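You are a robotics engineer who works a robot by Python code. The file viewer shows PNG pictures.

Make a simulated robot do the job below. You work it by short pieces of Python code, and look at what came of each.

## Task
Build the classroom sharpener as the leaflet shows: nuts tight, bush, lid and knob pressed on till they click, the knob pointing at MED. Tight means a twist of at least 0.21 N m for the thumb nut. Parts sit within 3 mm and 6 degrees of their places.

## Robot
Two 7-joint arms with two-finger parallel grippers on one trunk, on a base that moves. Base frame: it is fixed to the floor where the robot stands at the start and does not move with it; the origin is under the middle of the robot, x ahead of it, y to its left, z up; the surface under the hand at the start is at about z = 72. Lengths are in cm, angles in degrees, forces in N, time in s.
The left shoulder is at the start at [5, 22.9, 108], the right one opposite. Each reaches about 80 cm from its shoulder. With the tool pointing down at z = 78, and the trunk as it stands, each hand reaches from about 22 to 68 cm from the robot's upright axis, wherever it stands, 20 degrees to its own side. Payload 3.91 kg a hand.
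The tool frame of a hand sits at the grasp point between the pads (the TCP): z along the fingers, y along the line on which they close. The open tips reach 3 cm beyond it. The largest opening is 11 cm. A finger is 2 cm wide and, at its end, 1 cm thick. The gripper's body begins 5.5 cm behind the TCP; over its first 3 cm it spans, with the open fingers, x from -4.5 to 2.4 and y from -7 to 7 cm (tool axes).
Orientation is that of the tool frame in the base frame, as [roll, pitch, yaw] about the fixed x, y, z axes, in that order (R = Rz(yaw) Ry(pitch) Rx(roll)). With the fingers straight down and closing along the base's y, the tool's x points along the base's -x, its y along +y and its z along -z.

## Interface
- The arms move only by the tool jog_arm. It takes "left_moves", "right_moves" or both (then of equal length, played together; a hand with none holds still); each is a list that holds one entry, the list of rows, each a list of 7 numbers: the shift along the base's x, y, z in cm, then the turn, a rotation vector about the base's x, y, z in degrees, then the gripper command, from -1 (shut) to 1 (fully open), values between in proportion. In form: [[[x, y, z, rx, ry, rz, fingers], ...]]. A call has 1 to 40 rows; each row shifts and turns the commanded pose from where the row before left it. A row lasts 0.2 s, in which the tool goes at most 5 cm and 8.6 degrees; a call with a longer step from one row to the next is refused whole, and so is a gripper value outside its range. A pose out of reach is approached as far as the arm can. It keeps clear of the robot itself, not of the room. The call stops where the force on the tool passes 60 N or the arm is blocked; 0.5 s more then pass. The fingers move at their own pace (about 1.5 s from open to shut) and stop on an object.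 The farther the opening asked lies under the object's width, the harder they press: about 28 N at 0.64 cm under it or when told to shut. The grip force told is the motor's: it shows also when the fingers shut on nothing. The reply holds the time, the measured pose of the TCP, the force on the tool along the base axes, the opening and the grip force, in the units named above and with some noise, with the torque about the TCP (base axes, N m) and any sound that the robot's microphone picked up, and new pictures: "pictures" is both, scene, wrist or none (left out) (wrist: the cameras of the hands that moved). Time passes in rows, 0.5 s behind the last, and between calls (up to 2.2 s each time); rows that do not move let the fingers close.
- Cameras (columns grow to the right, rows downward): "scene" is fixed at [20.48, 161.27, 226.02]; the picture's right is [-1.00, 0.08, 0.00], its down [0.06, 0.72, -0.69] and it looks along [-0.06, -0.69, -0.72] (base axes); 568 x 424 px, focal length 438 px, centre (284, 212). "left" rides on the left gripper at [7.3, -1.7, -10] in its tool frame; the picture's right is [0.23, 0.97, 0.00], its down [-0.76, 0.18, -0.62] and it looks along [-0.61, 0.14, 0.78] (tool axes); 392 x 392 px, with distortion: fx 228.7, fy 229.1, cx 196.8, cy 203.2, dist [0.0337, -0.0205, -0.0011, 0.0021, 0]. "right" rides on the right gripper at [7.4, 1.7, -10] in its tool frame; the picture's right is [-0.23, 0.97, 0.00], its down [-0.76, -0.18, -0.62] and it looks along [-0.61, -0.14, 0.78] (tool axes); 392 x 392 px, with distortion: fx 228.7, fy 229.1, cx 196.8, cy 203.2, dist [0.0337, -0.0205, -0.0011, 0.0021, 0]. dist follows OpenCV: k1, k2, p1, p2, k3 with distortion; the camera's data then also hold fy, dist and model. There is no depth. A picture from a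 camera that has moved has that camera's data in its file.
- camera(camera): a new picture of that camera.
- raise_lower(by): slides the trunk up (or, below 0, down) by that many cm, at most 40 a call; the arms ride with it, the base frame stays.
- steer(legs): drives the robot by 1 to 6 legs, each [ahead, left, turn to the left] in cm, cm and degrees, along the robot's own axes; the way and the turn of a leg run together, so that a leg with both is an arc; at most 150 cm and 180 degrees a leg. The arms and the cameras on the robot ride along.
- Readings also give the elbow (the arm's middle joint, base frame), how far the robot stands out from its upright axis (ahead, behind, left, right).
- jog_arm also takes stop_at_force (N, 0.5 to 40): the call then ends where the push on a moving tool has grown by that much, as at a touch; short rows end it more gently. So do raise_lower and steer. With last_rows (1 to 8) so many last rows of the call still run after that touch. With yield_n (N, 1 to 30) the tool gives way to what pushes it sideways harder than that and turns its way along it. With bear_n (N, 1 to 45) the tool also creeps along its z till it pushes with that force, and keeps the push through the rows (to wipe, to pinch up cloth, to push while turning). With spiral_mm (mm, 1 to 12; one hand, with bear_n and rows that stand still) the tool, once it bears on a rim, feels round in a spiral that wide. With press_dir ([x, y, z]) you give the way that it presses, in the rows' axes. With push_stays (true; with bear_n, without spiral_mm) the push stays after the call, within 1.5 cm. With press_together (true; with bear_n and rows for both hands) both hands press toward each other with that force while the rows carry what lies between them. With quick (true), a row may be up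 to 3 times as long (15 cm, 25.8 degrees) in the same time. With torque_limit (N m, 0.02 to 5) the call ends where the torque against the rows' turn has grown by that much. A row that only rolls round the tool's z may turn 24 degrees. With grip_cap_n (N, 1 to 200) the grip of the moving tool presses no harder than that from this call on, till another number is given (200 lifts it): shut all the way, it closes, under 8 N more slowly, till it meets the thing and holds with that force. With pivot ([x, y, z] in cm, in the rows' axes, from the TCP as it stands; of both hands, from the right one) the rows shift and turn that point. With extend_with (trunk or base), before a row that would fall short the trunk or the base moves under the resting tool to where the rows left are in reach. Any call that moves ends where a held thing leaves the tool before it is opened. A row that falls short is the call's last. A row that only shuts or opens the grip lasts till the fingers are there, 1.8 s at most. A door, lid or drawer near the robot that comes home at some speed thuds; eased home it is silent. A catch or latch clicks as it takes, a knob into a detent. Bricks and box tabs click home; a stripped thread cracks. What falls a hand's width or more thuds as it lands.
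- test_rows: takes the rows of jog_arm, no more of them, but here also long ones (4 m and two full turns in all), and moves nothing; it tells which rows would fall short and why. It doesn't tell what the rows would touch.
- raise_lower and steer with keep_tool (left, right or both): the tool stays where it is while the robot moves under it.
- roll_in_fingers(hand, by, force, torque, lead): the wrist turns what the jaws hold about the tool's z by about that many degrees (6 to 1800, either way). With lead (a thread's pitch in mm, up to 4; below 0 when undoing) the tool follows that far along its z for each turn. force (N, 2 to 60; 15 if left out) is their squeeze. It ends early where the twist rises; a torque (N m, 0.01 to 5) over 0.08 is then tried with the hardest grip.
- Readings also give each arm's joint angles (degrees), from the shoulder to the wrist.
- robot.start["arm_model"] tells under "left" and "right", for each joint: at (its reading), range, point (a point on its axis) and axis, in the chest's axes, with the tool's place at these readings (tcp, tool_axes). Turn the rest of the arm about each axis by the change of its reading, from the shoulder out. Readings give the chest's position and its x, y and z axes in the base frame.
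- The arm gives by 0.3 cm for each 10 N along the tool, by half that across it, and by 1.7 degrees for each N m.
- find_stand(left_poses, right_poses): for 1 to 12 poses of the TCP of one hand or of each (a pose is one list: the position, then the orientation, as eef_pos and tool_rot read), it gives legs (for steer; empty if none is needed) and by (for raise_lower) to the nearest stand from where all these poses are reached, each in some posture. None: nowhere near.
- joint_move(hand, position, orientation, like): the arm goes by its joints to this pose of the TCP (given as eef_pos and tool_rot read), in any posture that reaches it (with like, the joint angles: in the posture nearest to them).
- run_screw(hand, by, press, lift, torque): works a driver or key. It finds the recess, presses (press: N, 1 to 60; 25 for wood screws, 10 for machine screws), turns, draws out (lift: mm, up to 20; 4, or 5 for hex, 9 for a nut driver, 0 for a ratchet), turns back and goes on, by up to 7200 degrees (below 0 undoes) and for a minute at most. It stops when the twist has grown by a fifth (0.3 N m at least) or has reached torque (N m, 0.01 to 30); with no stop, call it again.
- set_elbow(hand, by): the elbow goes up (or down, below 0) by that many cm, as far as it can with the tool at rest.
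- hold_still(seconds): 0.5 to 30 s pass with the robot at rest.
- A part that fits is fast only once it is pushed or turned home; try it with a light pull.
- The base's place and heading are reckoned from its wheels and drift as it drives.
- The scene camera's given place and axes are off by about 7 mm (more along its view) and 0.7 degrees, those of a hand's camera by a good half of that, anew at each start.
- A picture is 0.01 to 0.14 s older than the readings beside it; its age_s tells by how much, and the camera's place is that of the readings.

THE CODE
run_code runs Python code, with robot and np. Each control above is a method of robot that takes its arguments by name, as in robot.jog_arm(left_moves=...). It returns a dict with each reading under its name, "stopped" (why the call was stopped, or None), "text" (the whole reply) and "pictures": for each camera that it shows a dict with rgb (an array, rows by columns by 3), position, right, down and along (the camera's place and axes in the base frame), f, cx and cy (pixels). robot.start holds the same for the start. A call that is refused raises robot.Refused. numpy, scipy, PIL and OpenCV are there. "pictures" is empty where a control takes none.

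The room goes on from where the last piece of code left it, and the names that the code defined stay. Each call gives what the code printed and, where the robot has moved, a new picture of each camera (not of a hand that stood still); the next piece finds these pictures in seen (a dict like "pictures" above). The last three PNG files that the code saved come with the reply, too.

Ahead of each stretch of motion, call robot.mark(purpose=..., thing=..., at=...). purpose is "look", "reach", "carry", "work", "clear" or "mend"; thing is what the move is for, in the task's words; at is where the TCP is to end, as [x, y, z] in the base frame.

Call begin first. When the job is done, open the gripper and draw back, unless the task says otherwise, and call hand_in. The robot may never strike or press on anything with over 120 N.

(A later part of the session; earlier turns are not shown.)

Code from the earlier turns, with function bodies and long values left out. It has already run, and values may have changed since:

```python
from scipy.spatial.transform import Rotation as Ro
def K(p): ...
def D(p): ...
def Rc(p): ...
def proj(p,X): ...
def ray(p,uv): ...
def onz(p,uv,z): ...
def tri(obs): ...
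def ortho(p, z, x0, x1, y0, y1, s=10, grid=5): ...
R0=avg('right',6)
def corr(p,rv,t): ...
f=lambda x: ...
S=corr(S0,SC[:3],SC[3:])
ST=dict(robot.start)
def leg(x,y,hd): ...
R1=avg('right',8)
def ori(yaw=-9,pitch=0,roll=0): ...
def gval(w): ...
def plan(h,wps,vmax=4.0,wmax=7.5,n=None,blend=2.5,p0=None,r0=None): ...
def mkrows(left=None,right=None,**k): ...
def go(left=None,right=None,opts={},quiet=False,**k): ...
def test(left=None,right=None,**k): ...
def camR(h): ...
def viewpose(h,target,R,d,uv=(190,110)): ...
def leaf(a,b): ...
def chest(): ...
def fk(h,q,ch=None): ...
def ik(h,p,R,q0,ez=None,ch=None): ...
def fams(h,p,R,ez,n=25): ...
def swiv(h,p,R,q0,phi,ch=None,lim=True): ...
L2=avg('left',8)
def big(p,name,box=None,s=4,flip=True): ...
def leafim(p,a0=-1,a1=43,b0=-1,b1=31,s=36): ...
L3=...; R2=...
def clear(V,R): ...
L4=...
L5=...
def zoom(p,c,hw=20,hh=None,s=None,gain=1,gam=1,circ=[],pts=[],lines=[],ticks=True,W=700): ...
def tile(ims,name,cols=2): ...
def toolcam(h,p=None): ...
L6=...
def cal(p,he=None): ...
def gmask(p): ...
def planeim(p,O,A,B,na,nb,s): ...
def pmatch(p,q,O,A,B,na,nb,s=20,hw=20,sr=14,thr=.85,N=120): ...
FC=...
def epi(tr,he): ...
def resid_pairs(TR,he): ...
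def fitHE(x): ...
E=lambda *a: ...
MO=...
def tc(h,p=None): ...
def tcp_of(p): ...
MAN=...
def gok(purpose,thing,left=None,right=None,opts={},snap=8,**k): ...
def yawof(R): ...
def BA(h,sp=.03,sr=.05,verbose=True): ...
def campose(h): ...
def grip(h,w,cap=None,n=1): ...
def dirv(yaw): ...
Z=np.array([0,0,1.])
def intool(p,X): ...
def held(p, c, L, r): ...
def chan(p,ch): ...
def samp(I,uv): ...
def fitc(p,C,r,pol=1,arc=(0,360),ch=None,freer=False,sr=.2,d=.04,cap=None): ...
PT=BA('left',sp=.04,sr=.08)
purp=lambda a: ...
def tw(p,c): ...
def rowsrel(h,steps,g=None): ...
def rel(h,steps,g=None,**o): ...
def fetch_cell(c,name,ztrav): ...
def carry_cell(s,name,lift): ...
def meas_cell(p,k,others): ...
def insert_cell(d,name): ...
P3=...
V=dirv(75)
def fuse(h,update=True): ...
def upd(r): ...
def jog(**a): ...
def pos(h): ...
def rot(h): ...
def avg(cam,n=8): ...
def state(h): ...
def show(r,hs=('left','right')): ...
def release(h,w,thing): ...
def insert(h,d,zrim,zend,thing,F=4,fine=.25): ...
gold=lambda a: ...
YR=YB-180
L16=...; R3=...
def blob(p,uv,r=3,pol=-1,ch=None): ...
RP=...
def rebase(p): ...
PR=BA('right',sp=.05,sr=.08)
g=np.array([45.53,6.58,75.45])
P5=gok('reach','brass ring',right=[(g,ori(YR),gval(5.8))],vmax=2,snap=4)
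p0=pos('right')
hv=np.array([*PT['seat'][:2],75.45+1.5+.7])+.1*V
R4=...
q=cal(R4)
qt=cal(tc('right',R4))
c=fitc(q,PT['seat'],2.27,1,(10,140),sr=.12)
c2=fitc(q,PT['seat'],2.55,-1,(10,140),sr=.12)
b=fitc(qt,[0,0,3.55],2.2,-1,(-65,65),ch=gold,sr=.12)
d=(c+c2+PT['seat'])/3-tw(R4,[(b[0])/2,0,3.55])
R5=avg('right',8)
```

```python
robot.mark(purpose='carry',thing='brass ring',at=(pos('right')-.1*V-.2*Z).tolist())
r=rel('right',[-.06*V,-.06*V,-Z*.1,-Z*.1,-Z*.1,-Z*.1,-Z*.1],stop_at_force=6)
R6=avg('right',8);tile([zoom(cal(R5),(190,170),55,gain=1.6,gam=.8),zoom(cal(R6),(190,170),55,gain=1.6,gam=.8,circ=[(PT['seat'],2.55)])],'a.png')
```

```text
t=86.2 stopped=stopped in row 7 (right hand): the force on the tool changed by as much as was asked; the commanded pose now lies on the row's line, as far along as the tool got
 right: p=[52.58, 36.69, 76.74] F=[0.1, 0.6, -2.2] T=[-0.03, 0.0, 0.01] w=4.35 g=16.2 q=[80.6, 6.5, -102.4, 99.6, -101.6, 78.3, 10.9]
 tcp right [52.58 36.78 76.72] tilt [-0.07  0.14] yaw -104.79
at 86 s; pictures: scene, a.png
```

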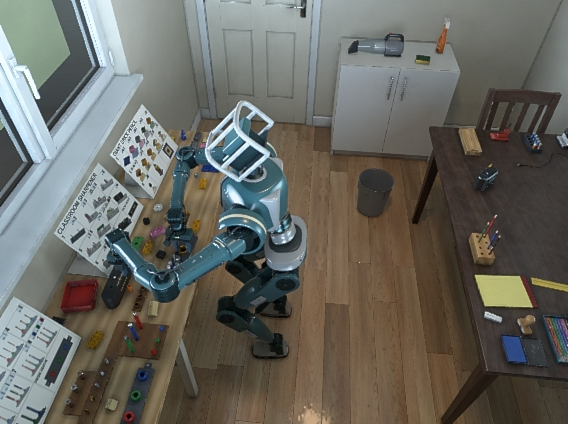

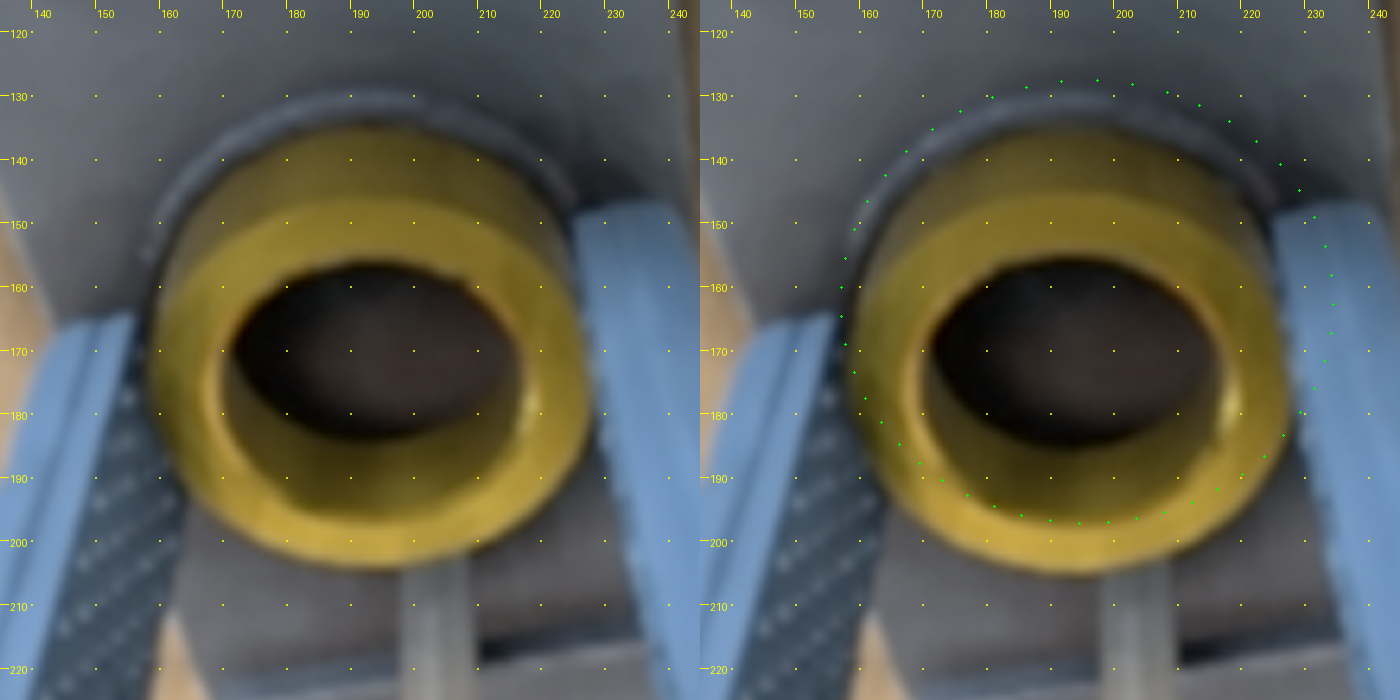

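```python
release('right',5.3,'brass ring')
p0=pos('right')
R7=gok('clear','brass ring',right=[(p0+Z*4+.1*V,ori(YR),gval(6)),(p0+Z*9.5+V*0,ori(YR),gval(8))])
q=cal(R7);big(R7,'a.png',(0,0,392,260))
tile([zoom(q,proj(q,PT['seat']),35,gain=1.6,gam=.8,circ=[(PT['seat'],2.55),(PT['seat']+Z*1.15,2.2,(255,0,0))])],'b.png')
ims=[leafim(L3,5.5,9.5,10,15,130),leafim(L4,34.5,39,20,25,130),leafim(L4,24.5,29,10,15,130),leafim(L5,25,29.5,10,15,130)]
tile(ims,'c.png')
print(tri([(cal(R0),np.array((17.5,192.5))),(S,np.array((182.5,132.5)))]),onz(cal(R0),(33,177),72.3),onz(cal(R0),(52,203),72.8))
```

```text
t=88.1 stopped=None
 right: p=[52.68, 36.66, 86.4] F=[0.4, -0.5, 0.4] T=[-0.01, -0.01, 0.02] w=7.99 g=0.1 q=[89.5, 7.6, -93.6, 103.9, -91.5, 86.8, 11.9]
 cam-tcp right [52.63 36.7  86.34] tilt [ 0.14 -0.21] yaw -104.73 | aim [52.6  36.77 86.22]
(array([ 59.63891063, -48.10686276,  75.42756438]), [array([ 0.8, -2. ]), array([-0.5, -0.6])]) [ 58.71166939 -45.90303047  72.3       ] [ 65.68623818 -45.72621104  72.8       ]
at 88 s; pictures: scene, right, a.png, b.png, c.png
```

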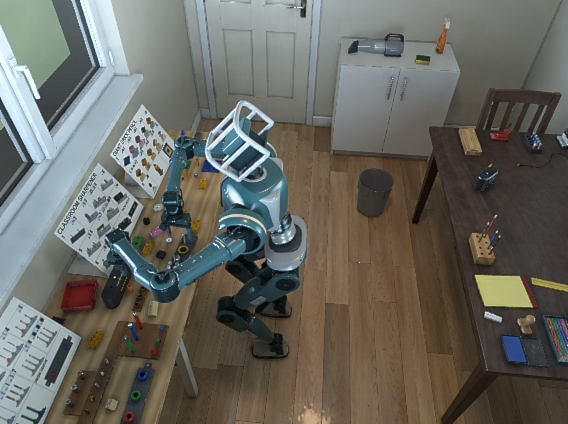

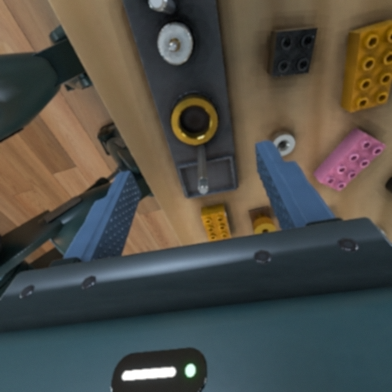

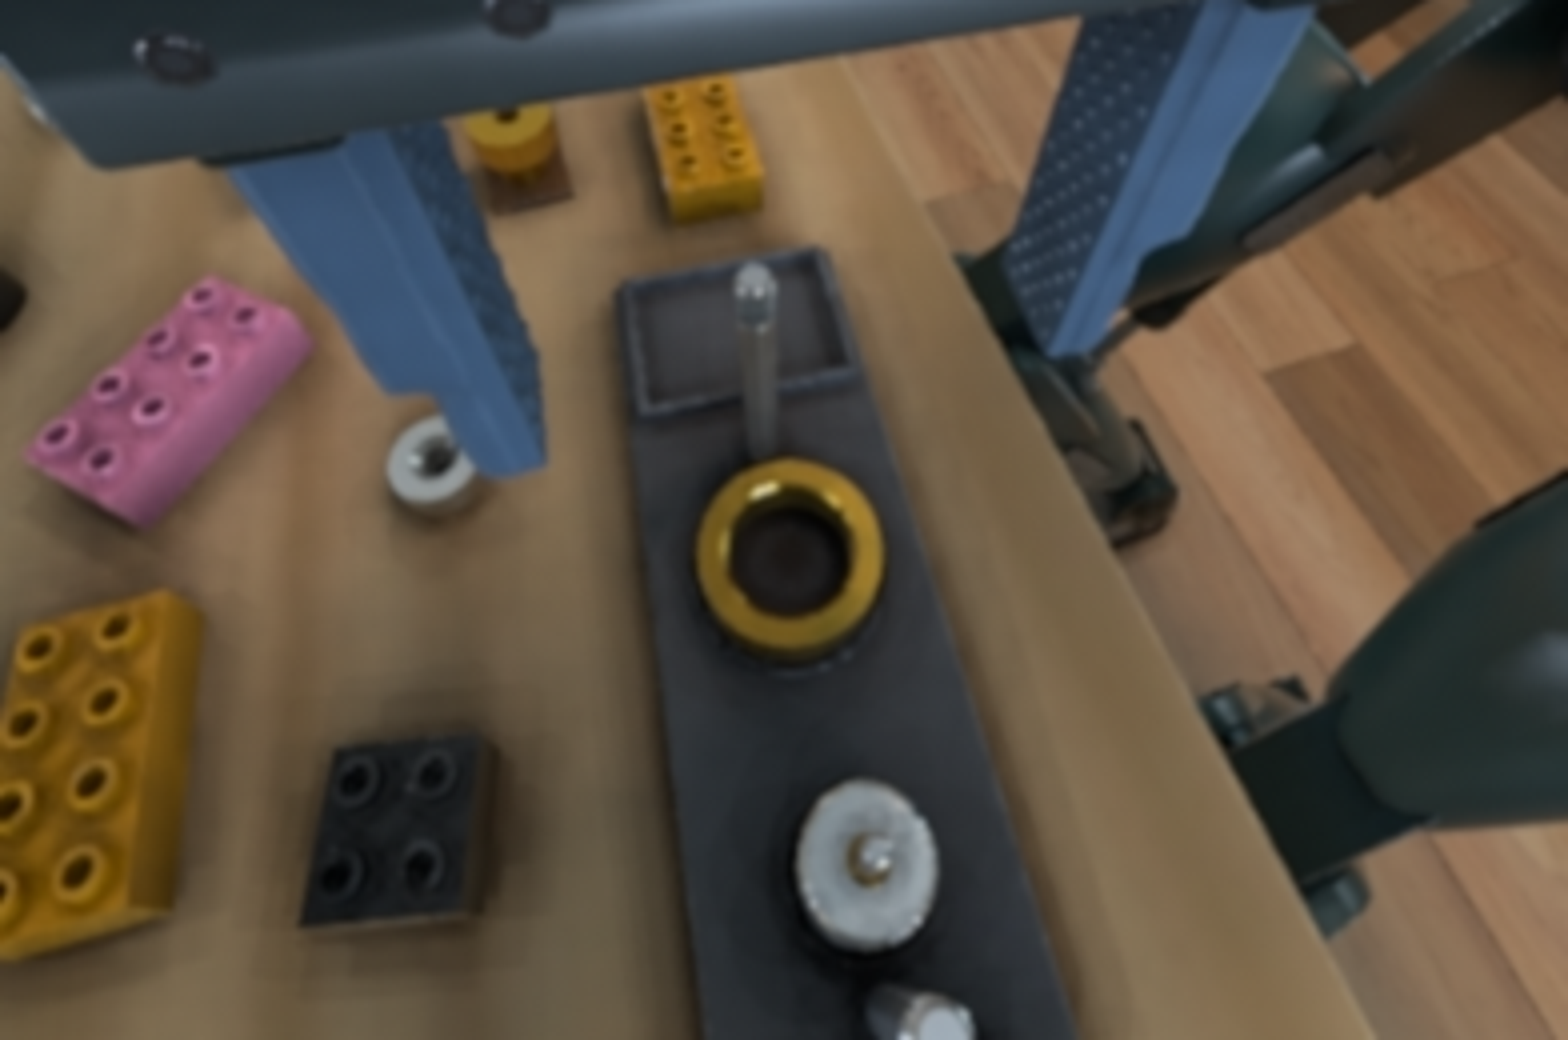

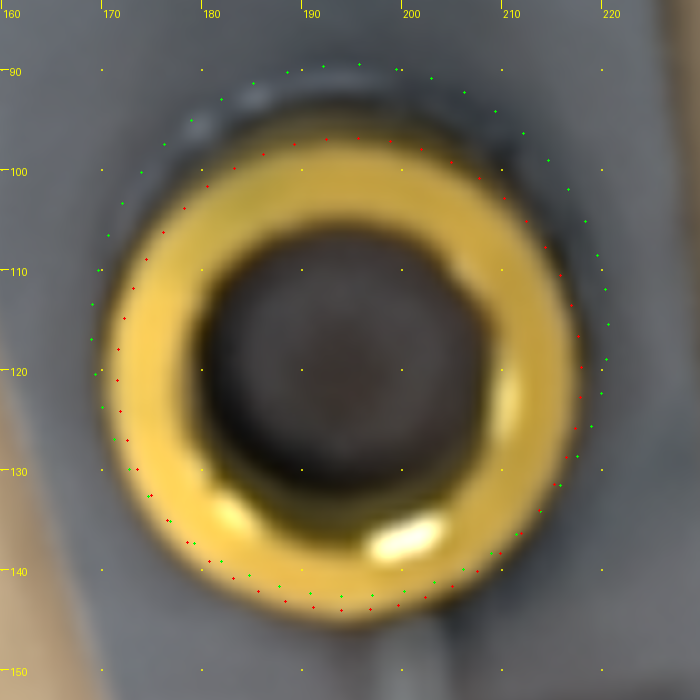

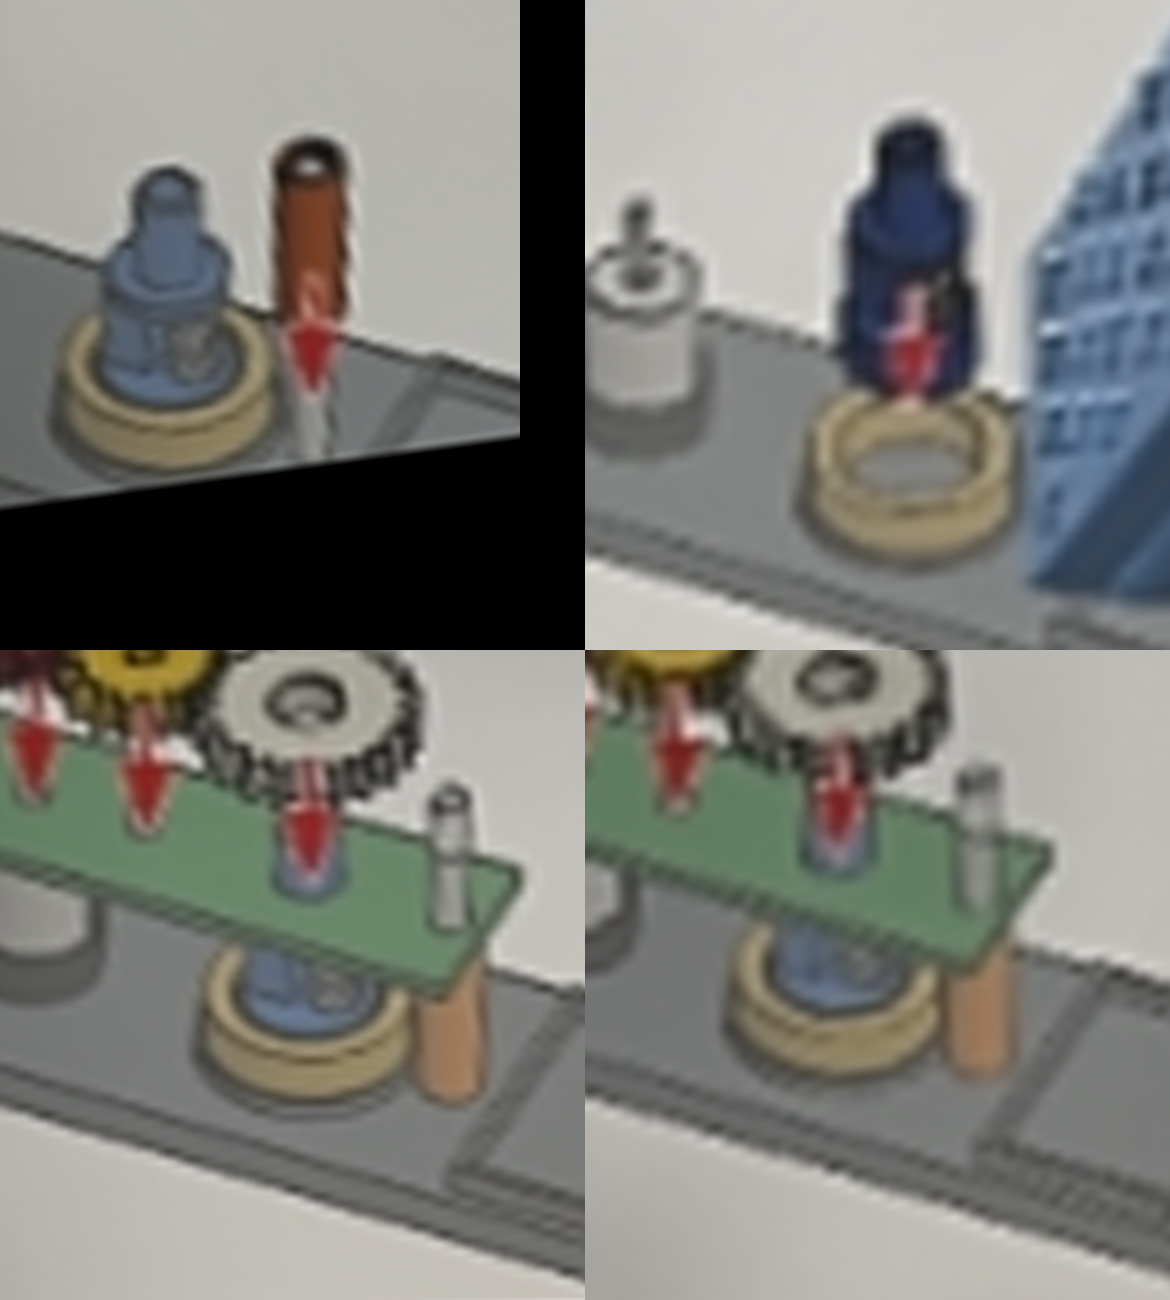

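```python
print(tri([(cal(R7),np.array((202.8,191))),(cal(L6),np.array((11.5,133)))]),tri([(cal(R7),np.array((202.8,191))),(cal(L2),np.array((81.5,121)))]))
HOME=np.array(ST['robot x, y, heading'])
gok('reach','blue cutter',right=[([60,20,88],ori(YR),gval(7)),([64.0,-10.5,86],ori(YR),gval(6))],snap=1)
def drive(x,y,hd=-9.3,purpose='reach',thing='',h='right'):
    x0,y0,_=ST['robot x, y, heading'];robot.mark(purpose=purpose,thing=thing,at=(pos(h)+[x-x0,y-y0,0]).tolist())
    r=upd(robot.steer(legs=[leg(x,y,hd)]));show(r);print(r['robot x, y, heading']);return r
Rpre=avg('right',8)
drive(12,2.8,thing='blue cutter')
R8=avg('right',10);big(R8,'a.png',(0,0,392,260))
```

```text
(array([51.80592918, 33.60332066, 81.03163654]), [array([-0.2, -1.1]), array([-1.6,  0. ])]) (array([51.80478737, 33.7414896 , 81.16342142]), [array([-0.9, -1.4]), array([-1.1,  0.4])])
t=91.7 stopped=None
 right: p=[64.11, -10.45, 85.96] F=[-0.6, 0.3, 0.4] T=[0.0, -0.03, 0.01] w=5.98 g=0.1 q=[87.3, 54.9, -91.2, 72.5, -90.3, 86.4, -66.9]
 cam-tcp right [ 64.08 -10.49  85.91] tilt [-0.14  0.15] yaw -104.58 | aim [ 64.  -10.5  86. ]
t=95.2 stopped=None
 left: p=[64.6, 21.46, 87.17] F=[-0.2, -0.1, 0.1] T=[-0.01, 0.02, 0.03] w=3.14 g=0.0 q=[90.4, 51.7, -93.6, 95.2, -89.9, 86.6, -52.2]
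 right: p=[58.72, -45.11, 85.77] F=[0.5, -0.2, -0.4] T=[0.0, 0.03, -0.02] w=5.98 g=0.0 q=[87.3, 54.9, -91.2, 72.5, -90.3, 86.4, -66.9]
[12.63, 2.67, -9.2]
at 95 s; pictures: scene, right, left, a.png
```

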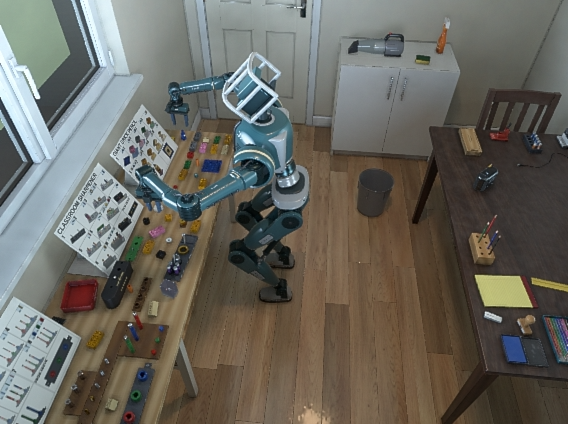

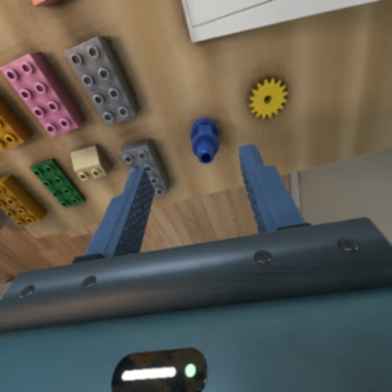

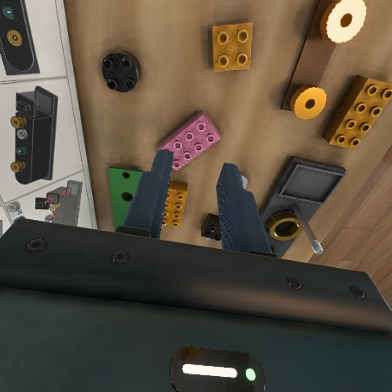

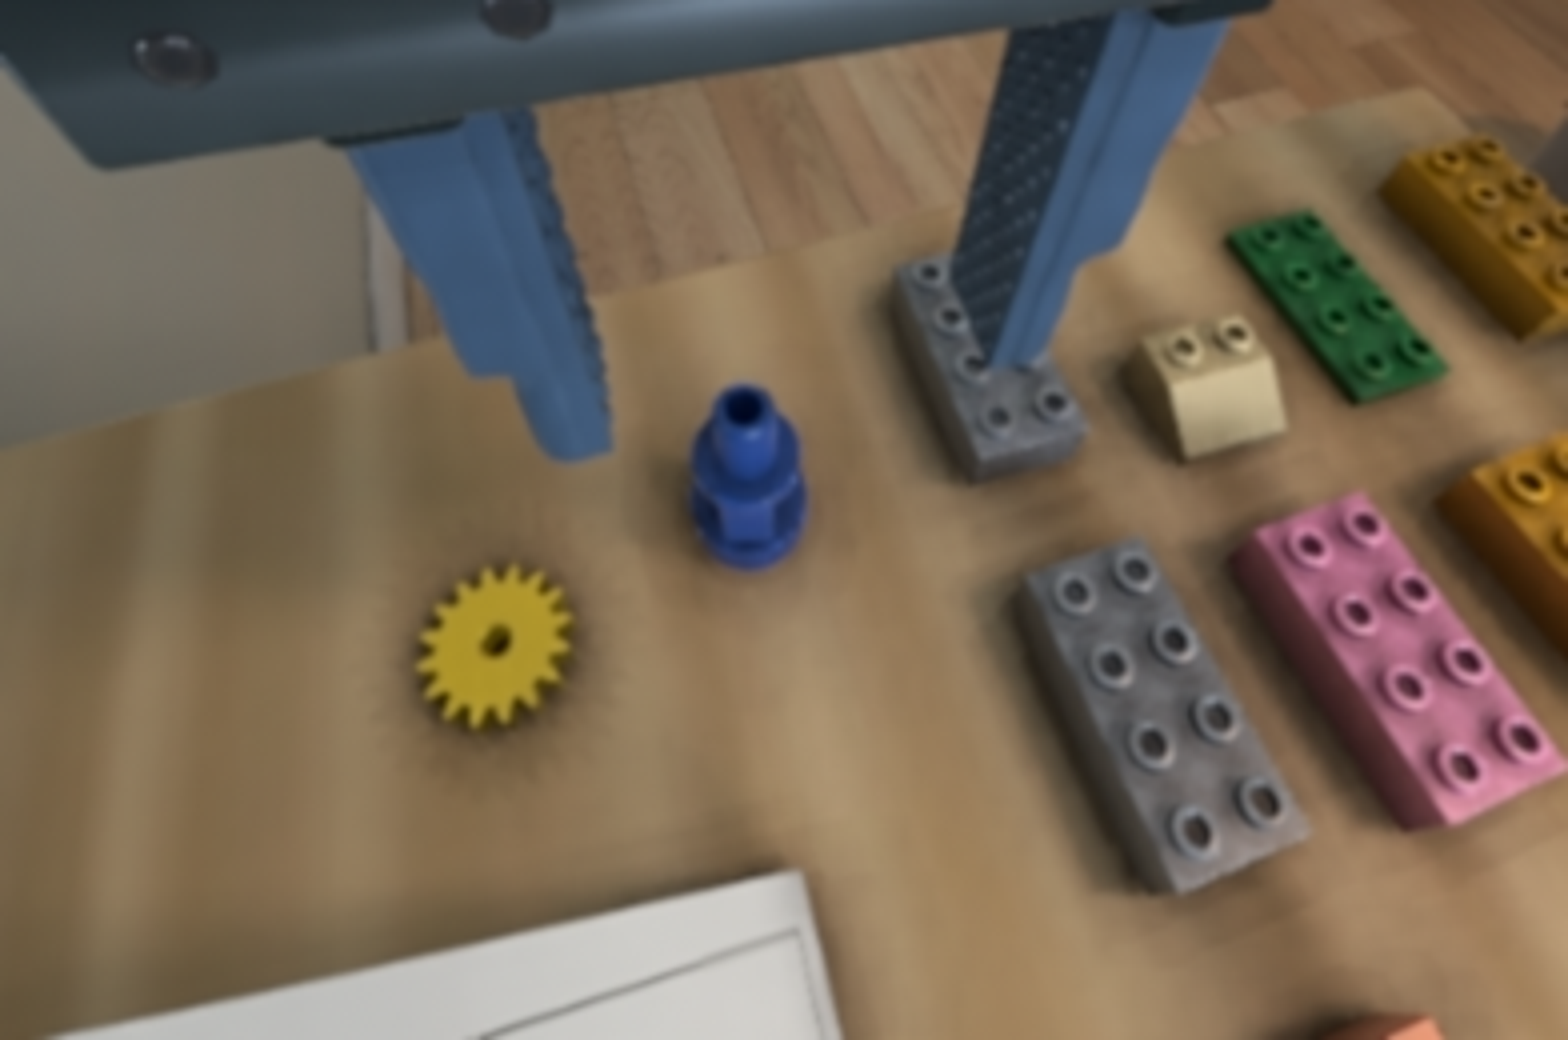

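```python
Lm=avg('left',8)
q=cal(R8);blue=lambda a:a[...,2]-a[...,0]
f,r=fitc(q,[*onz(q,(204.5,131),72)[:2],71.9],1.45,-1,(0,150),ch=blue,freer=True,sr=.3);print(f,r)
d_=ray(q,(205.5,157.8));t=((f-q['position'])[:2]@d_[:2])/(d_[:2]@d_[:2]);top=q['position']+t*d_;print(top)
tile([zoom(q,(205,140),28,gain=1.7,gam=.9),zoom(q,(205,140),28,gain=1.7,circ=[(f,1.45),(f+Z*1.4,1.45),(f+Z*4,1.25),([*f[:2],top[2]],.65)]),zoom(q,(268,98),28,circ=[(onz(q,(267.7,99.3),72.7),1.8)]),zoom(R0,(28,183),16,gain=1.7)],'a.png')
print(onz(q,(267.7,99.3),72.7))
```

```text
[ 58.93186361 -46.63419555  71.9       ] 1.3066988295244772
[ 58.9799072  -46.65481639  78.46136487]
[ 65.68840062 -46.62516225  72.7       ]
at 95 s; pictures: a.png
```

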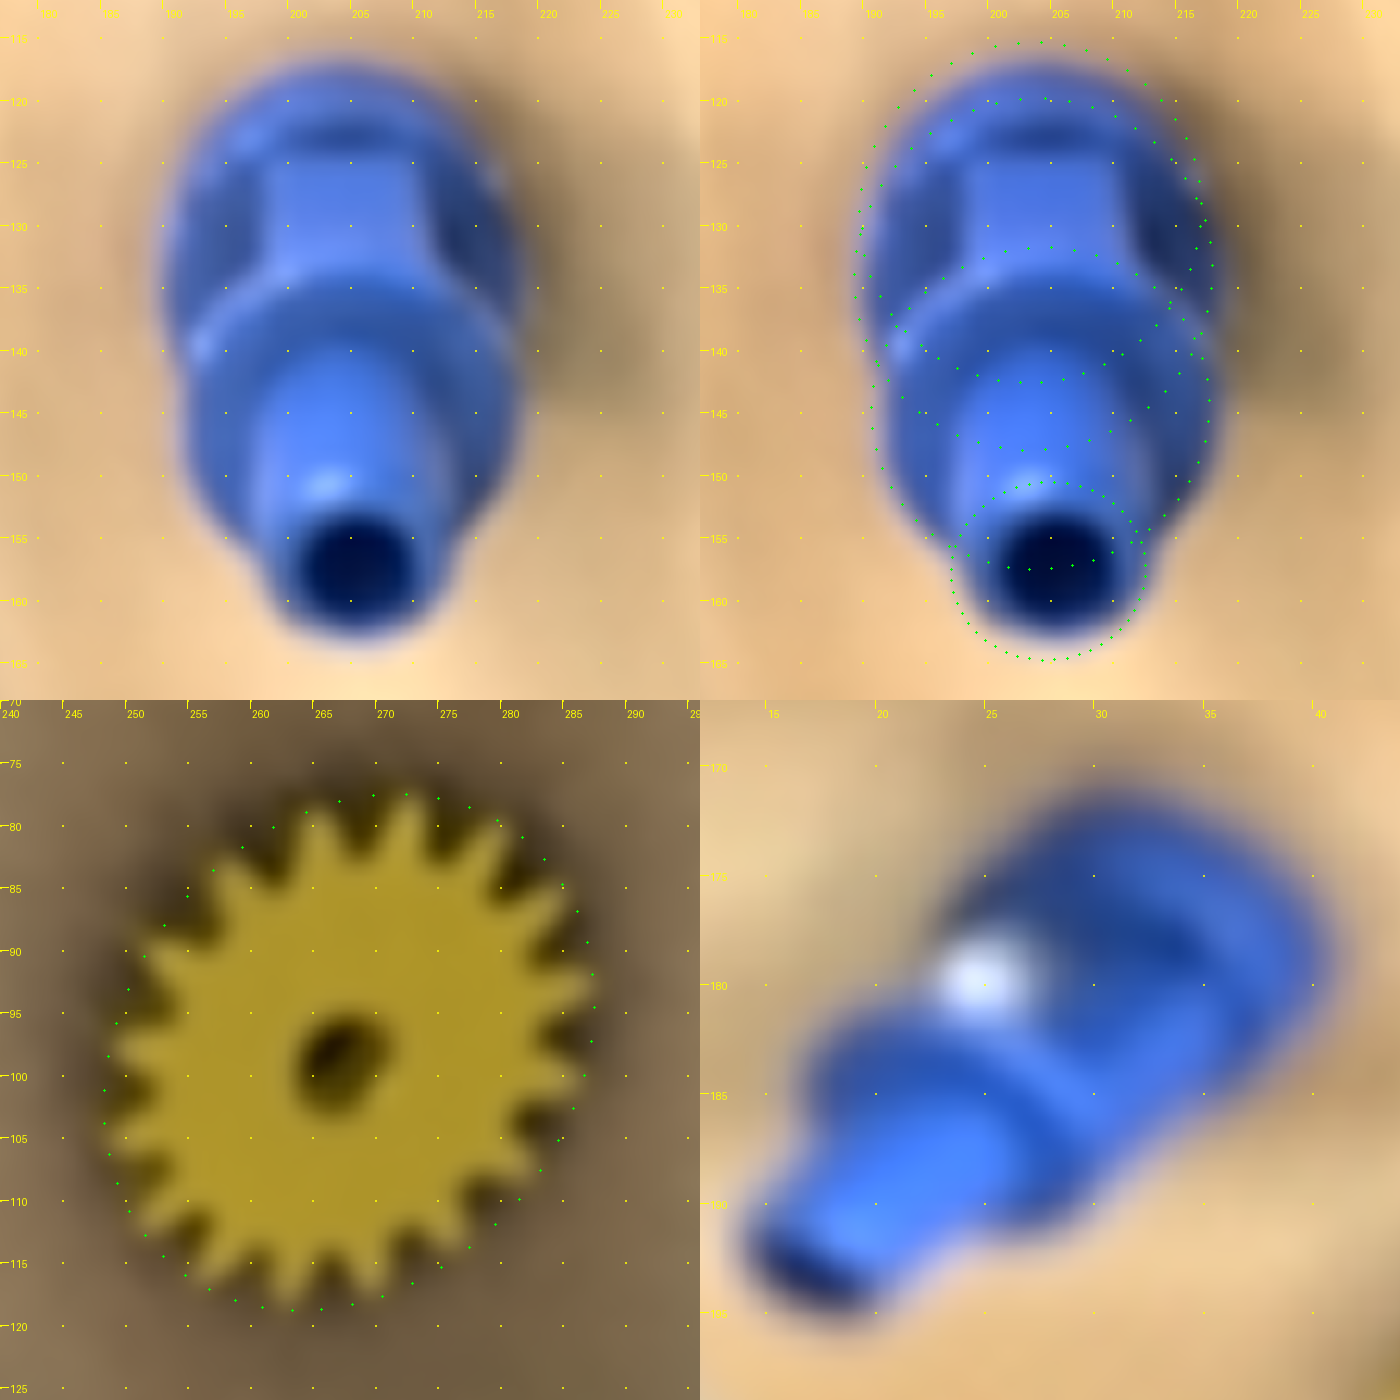

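```python
c=fitc(q,[58.9,-46.8,71.9],1.45,-1,(10,140),ch=blue,sr=.2);print(c)
d_=ray(q,(205.5,157.5));t=((c-q['position'])[:2]@d_[:2])/(d_[:2]@d_[:2]);top=q['position']+t*d_;print(top)
for z in(73.3,73.7):
    a=onz(q,(198.2,124.4),z);b=onz(q,(210.9,124.2),z);m=(a+b)/2-c;e=b-a;print(a.round(2),b.round(2),np.linalg.norm(e),np.degrees(np.arctan2(e[1],e[0]))+90,np.degrees(np.arctan2(m[1],m[0])),np.linalg.norm(m[:2]))
g=np.array([*((c+top)/2)[:2],79.7])
R9=gok('reach','blue cutter',right=[(g+Z*3,ori(YR-4),gval(3.6)),(g,ori(YR-4),gval(3.2))],vmax=2.5)
q9=cal(R9);tile([zoom(q9,(194,165),40,gain=1.7,circ=[(c,1.45),([*c[:2],top[2]],.55)])],'a.png')
```

```text
[ 58.89602003 -46.79907087  71.9       ]
[ 58.91589919 -46.80759943  78.07470428]
[ 58.91 -45.47  73.3 ] [ 60.02 -46.04  73.3 ] 1.2510823756437646 63.259382682870566 61.444691113047604 1.188957298347725
[ 58.97 -45.35  73.7 ] [ 60.07 -45.9   73.7 ] 1.2290036037535468 63.25938268287099 62.06190529275804 1.3250026013829257
t=96.7 stopped=None
 right: p=[58.74, -46.74, 79.73] F=[0.2, -0.5, -0.1] T=[0.0, 0.04, 0.04] w=3.16 g=0.1 q=[80.6, 53.5, -92.0, 67.1, -91.3, 78.8, -66.8]
 cam-tcp right [ 58.8  -46.73  79.68] tilt [0.24 0.14] yaw -108.51 | aim [ 58.91 -46.8   79.7 ]
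at 97 s; pictures: scene, right, a.png
```

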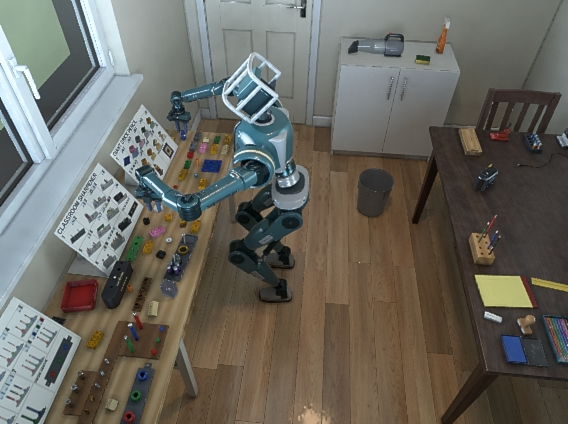

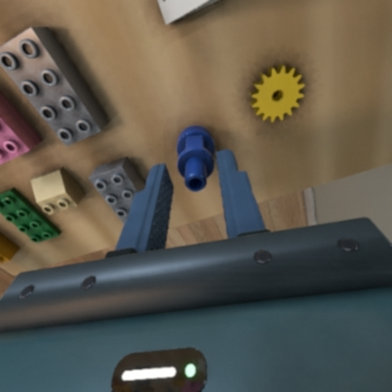

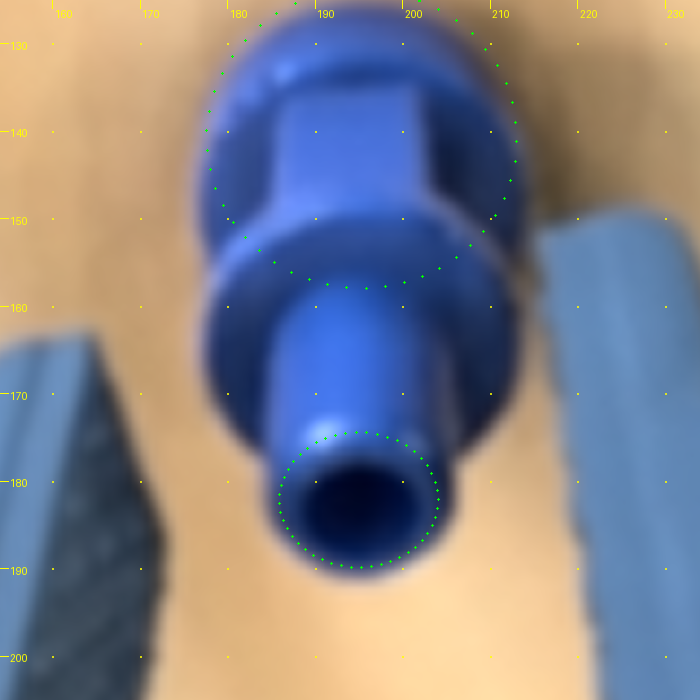

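```python
robot.mark(purpose='reach',thing='blue cutter',at=pos('right').tolist())
grip('right',0,cap=20);G=avg('right',6);YC=yawof(rot('right'))+74.7-62.6
sh=np.r_[HOME[:2]-np.array(ST['robot x, y, heading'][:2]),0];p0=pos('right')
tgt=np.array([52.7,36.8,90.5])-sh
gok('carry','blue cutter',right=[(p0+Z*5,rot('right')),(p0*.6+tgt*.4+Z*6,ori(YC)),(tgt,ori(YC))],snap=1)
drive(17.0,37.4,purpose='carry',thing='blue cutter')
R10=avg('right',10);L17=avg('left',8);q=cal(R10)
PT['ringtop']=np.array([52.72,36.78,74.45]);PT['mtop']=np.array([54.43,42.92,76.75]);PT['post2']=np.array([51.85,33.65,81.05])
tile([zoom(q,(190,110),75,gain=1.5,circ=[(PT['ringtop'],2.2),(PT['mtop'],1.2),(PT['post1'],.4),(PT['post2'],.4)]),zoom(cal(tc('right',R10)),(194,160),40,gain=1.5,circ=[([0,0,7.8],1.45),([0,0,1.55],.55)])],'a.png')
```

```text
t=97.9 stopped=None
 right: p=[58.76, -46.78, 79.73] F=[0.5, 0.4, 0.0] T=[0.01, 0.01, 0.02] w=1.29 g=17.6 q=[80.6, 53.2, -91.9, 66.5, -91.2, 79.2, -66.7] meanF=[0.08, -0.09, -0.05]
t=101.6 stopped=None
 right: p=[47.93, 2.15, 90.51] F=[-0.9, -0.3, -0.6] T=[0.03, 0.01, -0.02] w=1.29 g=18.6 q=[91.1, 7.7, -88.9, 102.7, -88.7, 91.1, 2.8]
 cam-tcp right [47.87  2.13 90.5 ] tilt [ 0.05 -0.15] yaw -96.87 | aim [47.85  2.14 90.5 ]
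t=105.3 stopped=None
 left: p=[69.0, 56.32, 87.14] F=[0.1, -0.5, 0.3] T=[0.03, 0.05, 0.05] w=3.14 g=0.1 q=[89.9, 51.7, -93.8, 95.1, -90.2, 86.0, -52.2]
 right: p=[52.07, 37.03, 90.56] F=[0.5, -0.3, 0.2] T=[0.02, 0.04, -0.03] w=1.29 g=17.6 q=[91.1, 7.7, -88.9, 102.7, -88.7, 91.1, 2.8]
[16.11, 37.65, -9.1]
at 105 s; pictures: scene, right, left, a.png
```

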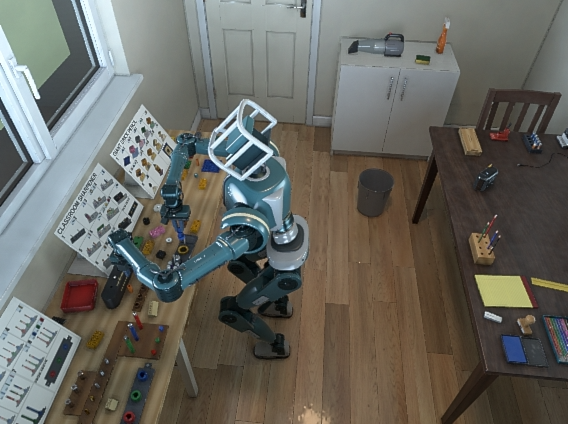

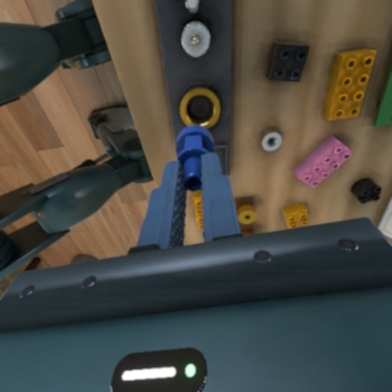

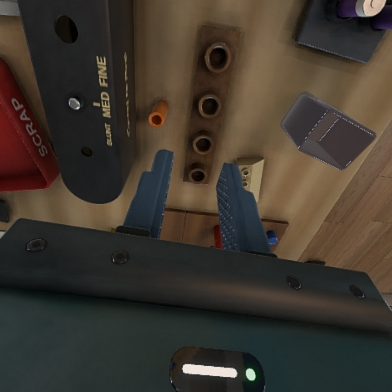

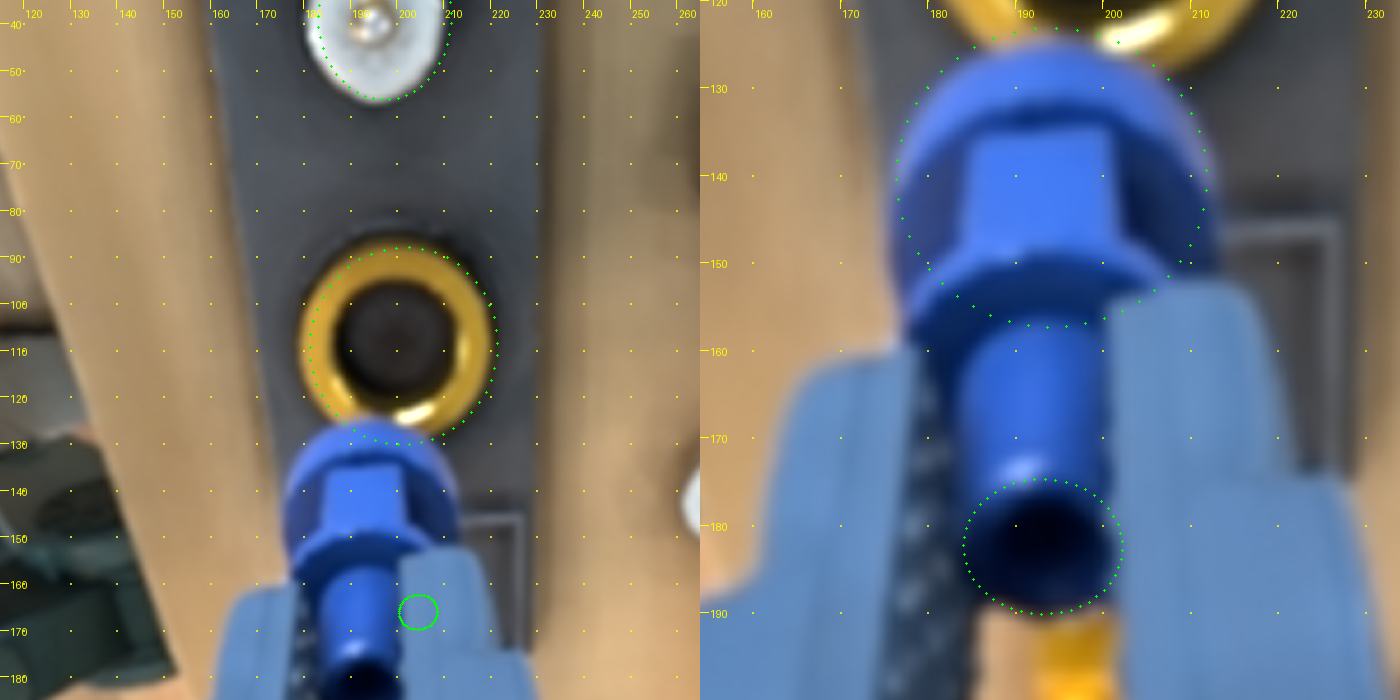

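```python
c=fitc(q,PT['ringtop'],2.2,-1,(-60,215),ch=gold,sr=.4);m=fitc(q,PT['mtop'],1.2,-1,sr=.4);print(c,m)
qt=cal(tc('right',R10));b=fitc(qt,[0,0,7.8],1.42,-1,(-75,75),ch=blue);print(b)
Rw=rot('right');hv=c+Z*.55-Rw.apply(b)
R11=gok('carry','blue cutter',right=[(hv,ori(YC))],vmax=3)
q=cal(R11);qt=cal(tc('right',R11))
c2=fitc(q,c,2.2,-1,[(-10,170)],ch=gold,sr=.2);c3=fitc(q,c,1.55,1,(30,130),ch=gold,sr=.2);m2=fitc(q,m,1.2,-1,sr=.2);b=fitc(qt,[0,0,7.8],1.42,-1,(-75,75),ch=blue);print(c2,c3,m2,b,tw(R11,b))
tile([zoom(q,(194,145),45,gain=1.5,circ=[(c2,2.2),(c2,1.5),(tw(R11,b),1.42,(255,0,0))])],'a.png')
```

```text
[52.53637565 36.89662895 74.45      ] [54.25614884 43.03029411 76.75      ]
[-0.06413299 -0.04293294  7.8       ]
t=106.7 stopped=None
 right: p=[52.64, 37.08, 82.7] F=[-0.2, -0.1, -0.2] T=[-0.03, 0.0, 0.02] w=1.29 g=17.9 q=[84.1, 7.3, -96.0, 100.3, -97.0, 84.6, 1.3]
 cam-tcp right [52.62 37.01 82.73] tilt [ 0.05 -0.18] yaw -96.77 | aim [52.59 36.98 82.8 ]
[52.53790634 36.86737202 74.45      ] [52.46788513 36.73935911 74.45      ] [54.2899594  42.99029837 76.75      ] [ 0.06100255 -0.06439165  7.8       ] [52.56806756 37.05272644 74.92945769]
at 107 s; pictures: scene, right, a.png
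```

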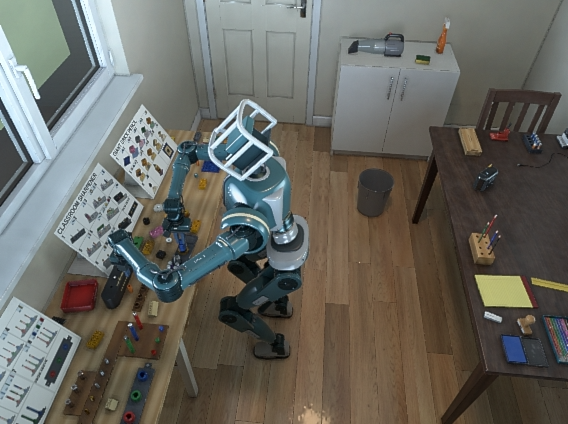

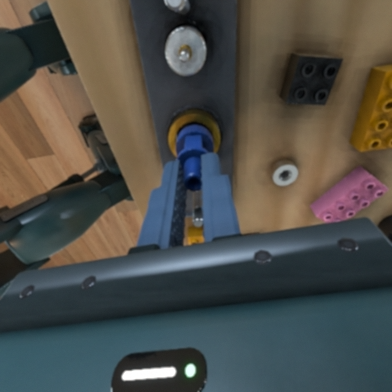

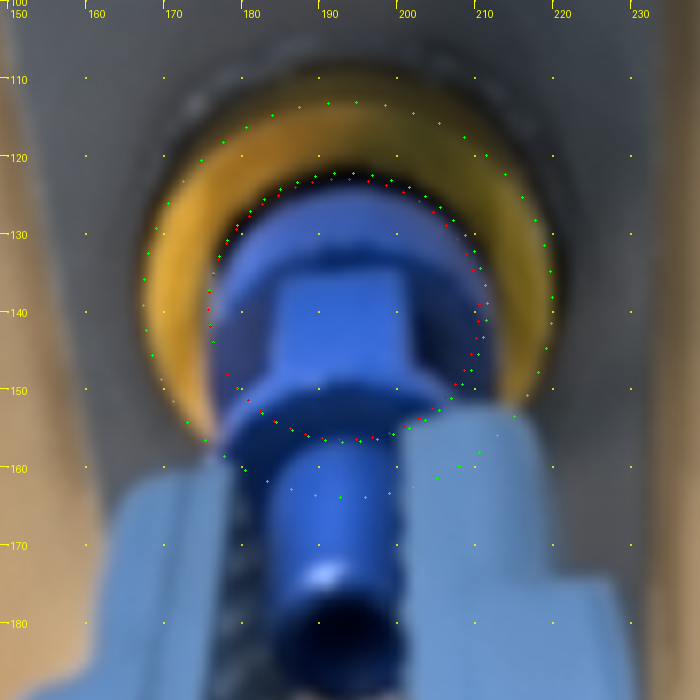

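```python
d=c2-tw(R11,[-.06,-.02,7.8]);d[2]=0;print(d)
insert('right',d,82.25,80.9,'blue cutter')
R12=avg('right',6);tile([zoom(cal(R12),(194,150),45,gain=1.5)],'a.png')
```

```text
[-0.05998873 -0.05996554  0.        ]
t=109.4 stopped=stopped in row 10 (right hand): the force on the tool changed by as much as was asked; the commanded pose now lies on the row's line, as far along as the tool got
 right: p=[52.54, 37.16, 81.06] F=[-0.6, 0.0, 1.1] T=[0.07, 0.01, 0.06] w=1.29 g=18.5 q=[82.4, 7.1, -97.6, 99.5, -99.0, 83.0, 1.2]
 tcp right [52.59 37.07 80.97] tilt [ 0.06 -0.15] yaw -96.8
at 109 s; pictures: scene, right, a.png
```

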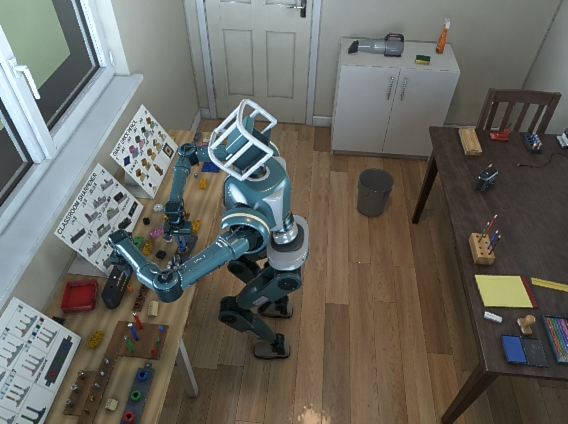

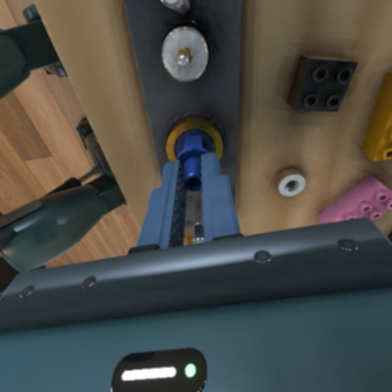

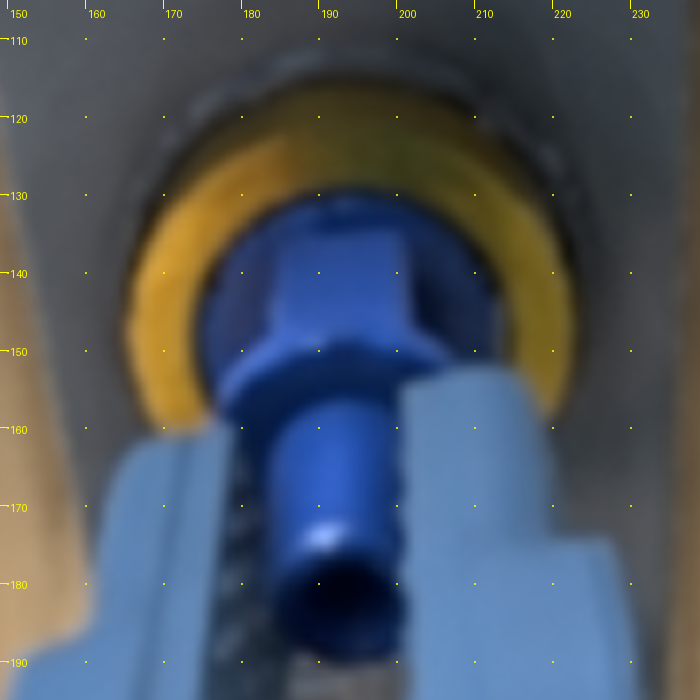

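```python
DR=np.array([-.16,.10,0])
def shifted(p,d):
    q=dict(p);q['position']=p['position']+d
    if 'tp' in p:q['tp']=p['tp']+d
    return q
tile([zoom(cal(L16),(150,110),35,gain=1.5),zoom(cal(L17),(138,105),35,gain=1.5),zoom(cal(P3),(115,25),30,gain=1.5),zoom(cal(L2),(237,212),20,gain=1.5)],'a.png')
big(Rpre,'b.png',(0,0,392,260))
tile([ortho(cal(L17),78.6,72,86,42,66,s=45,grid=1),ortho(cal(L17),71.9,72,86,42,66,s=45,grid=1)],'c.png',cols=1)
```

```text
at 109 s; pictures: a.png, b.png, c.png
```

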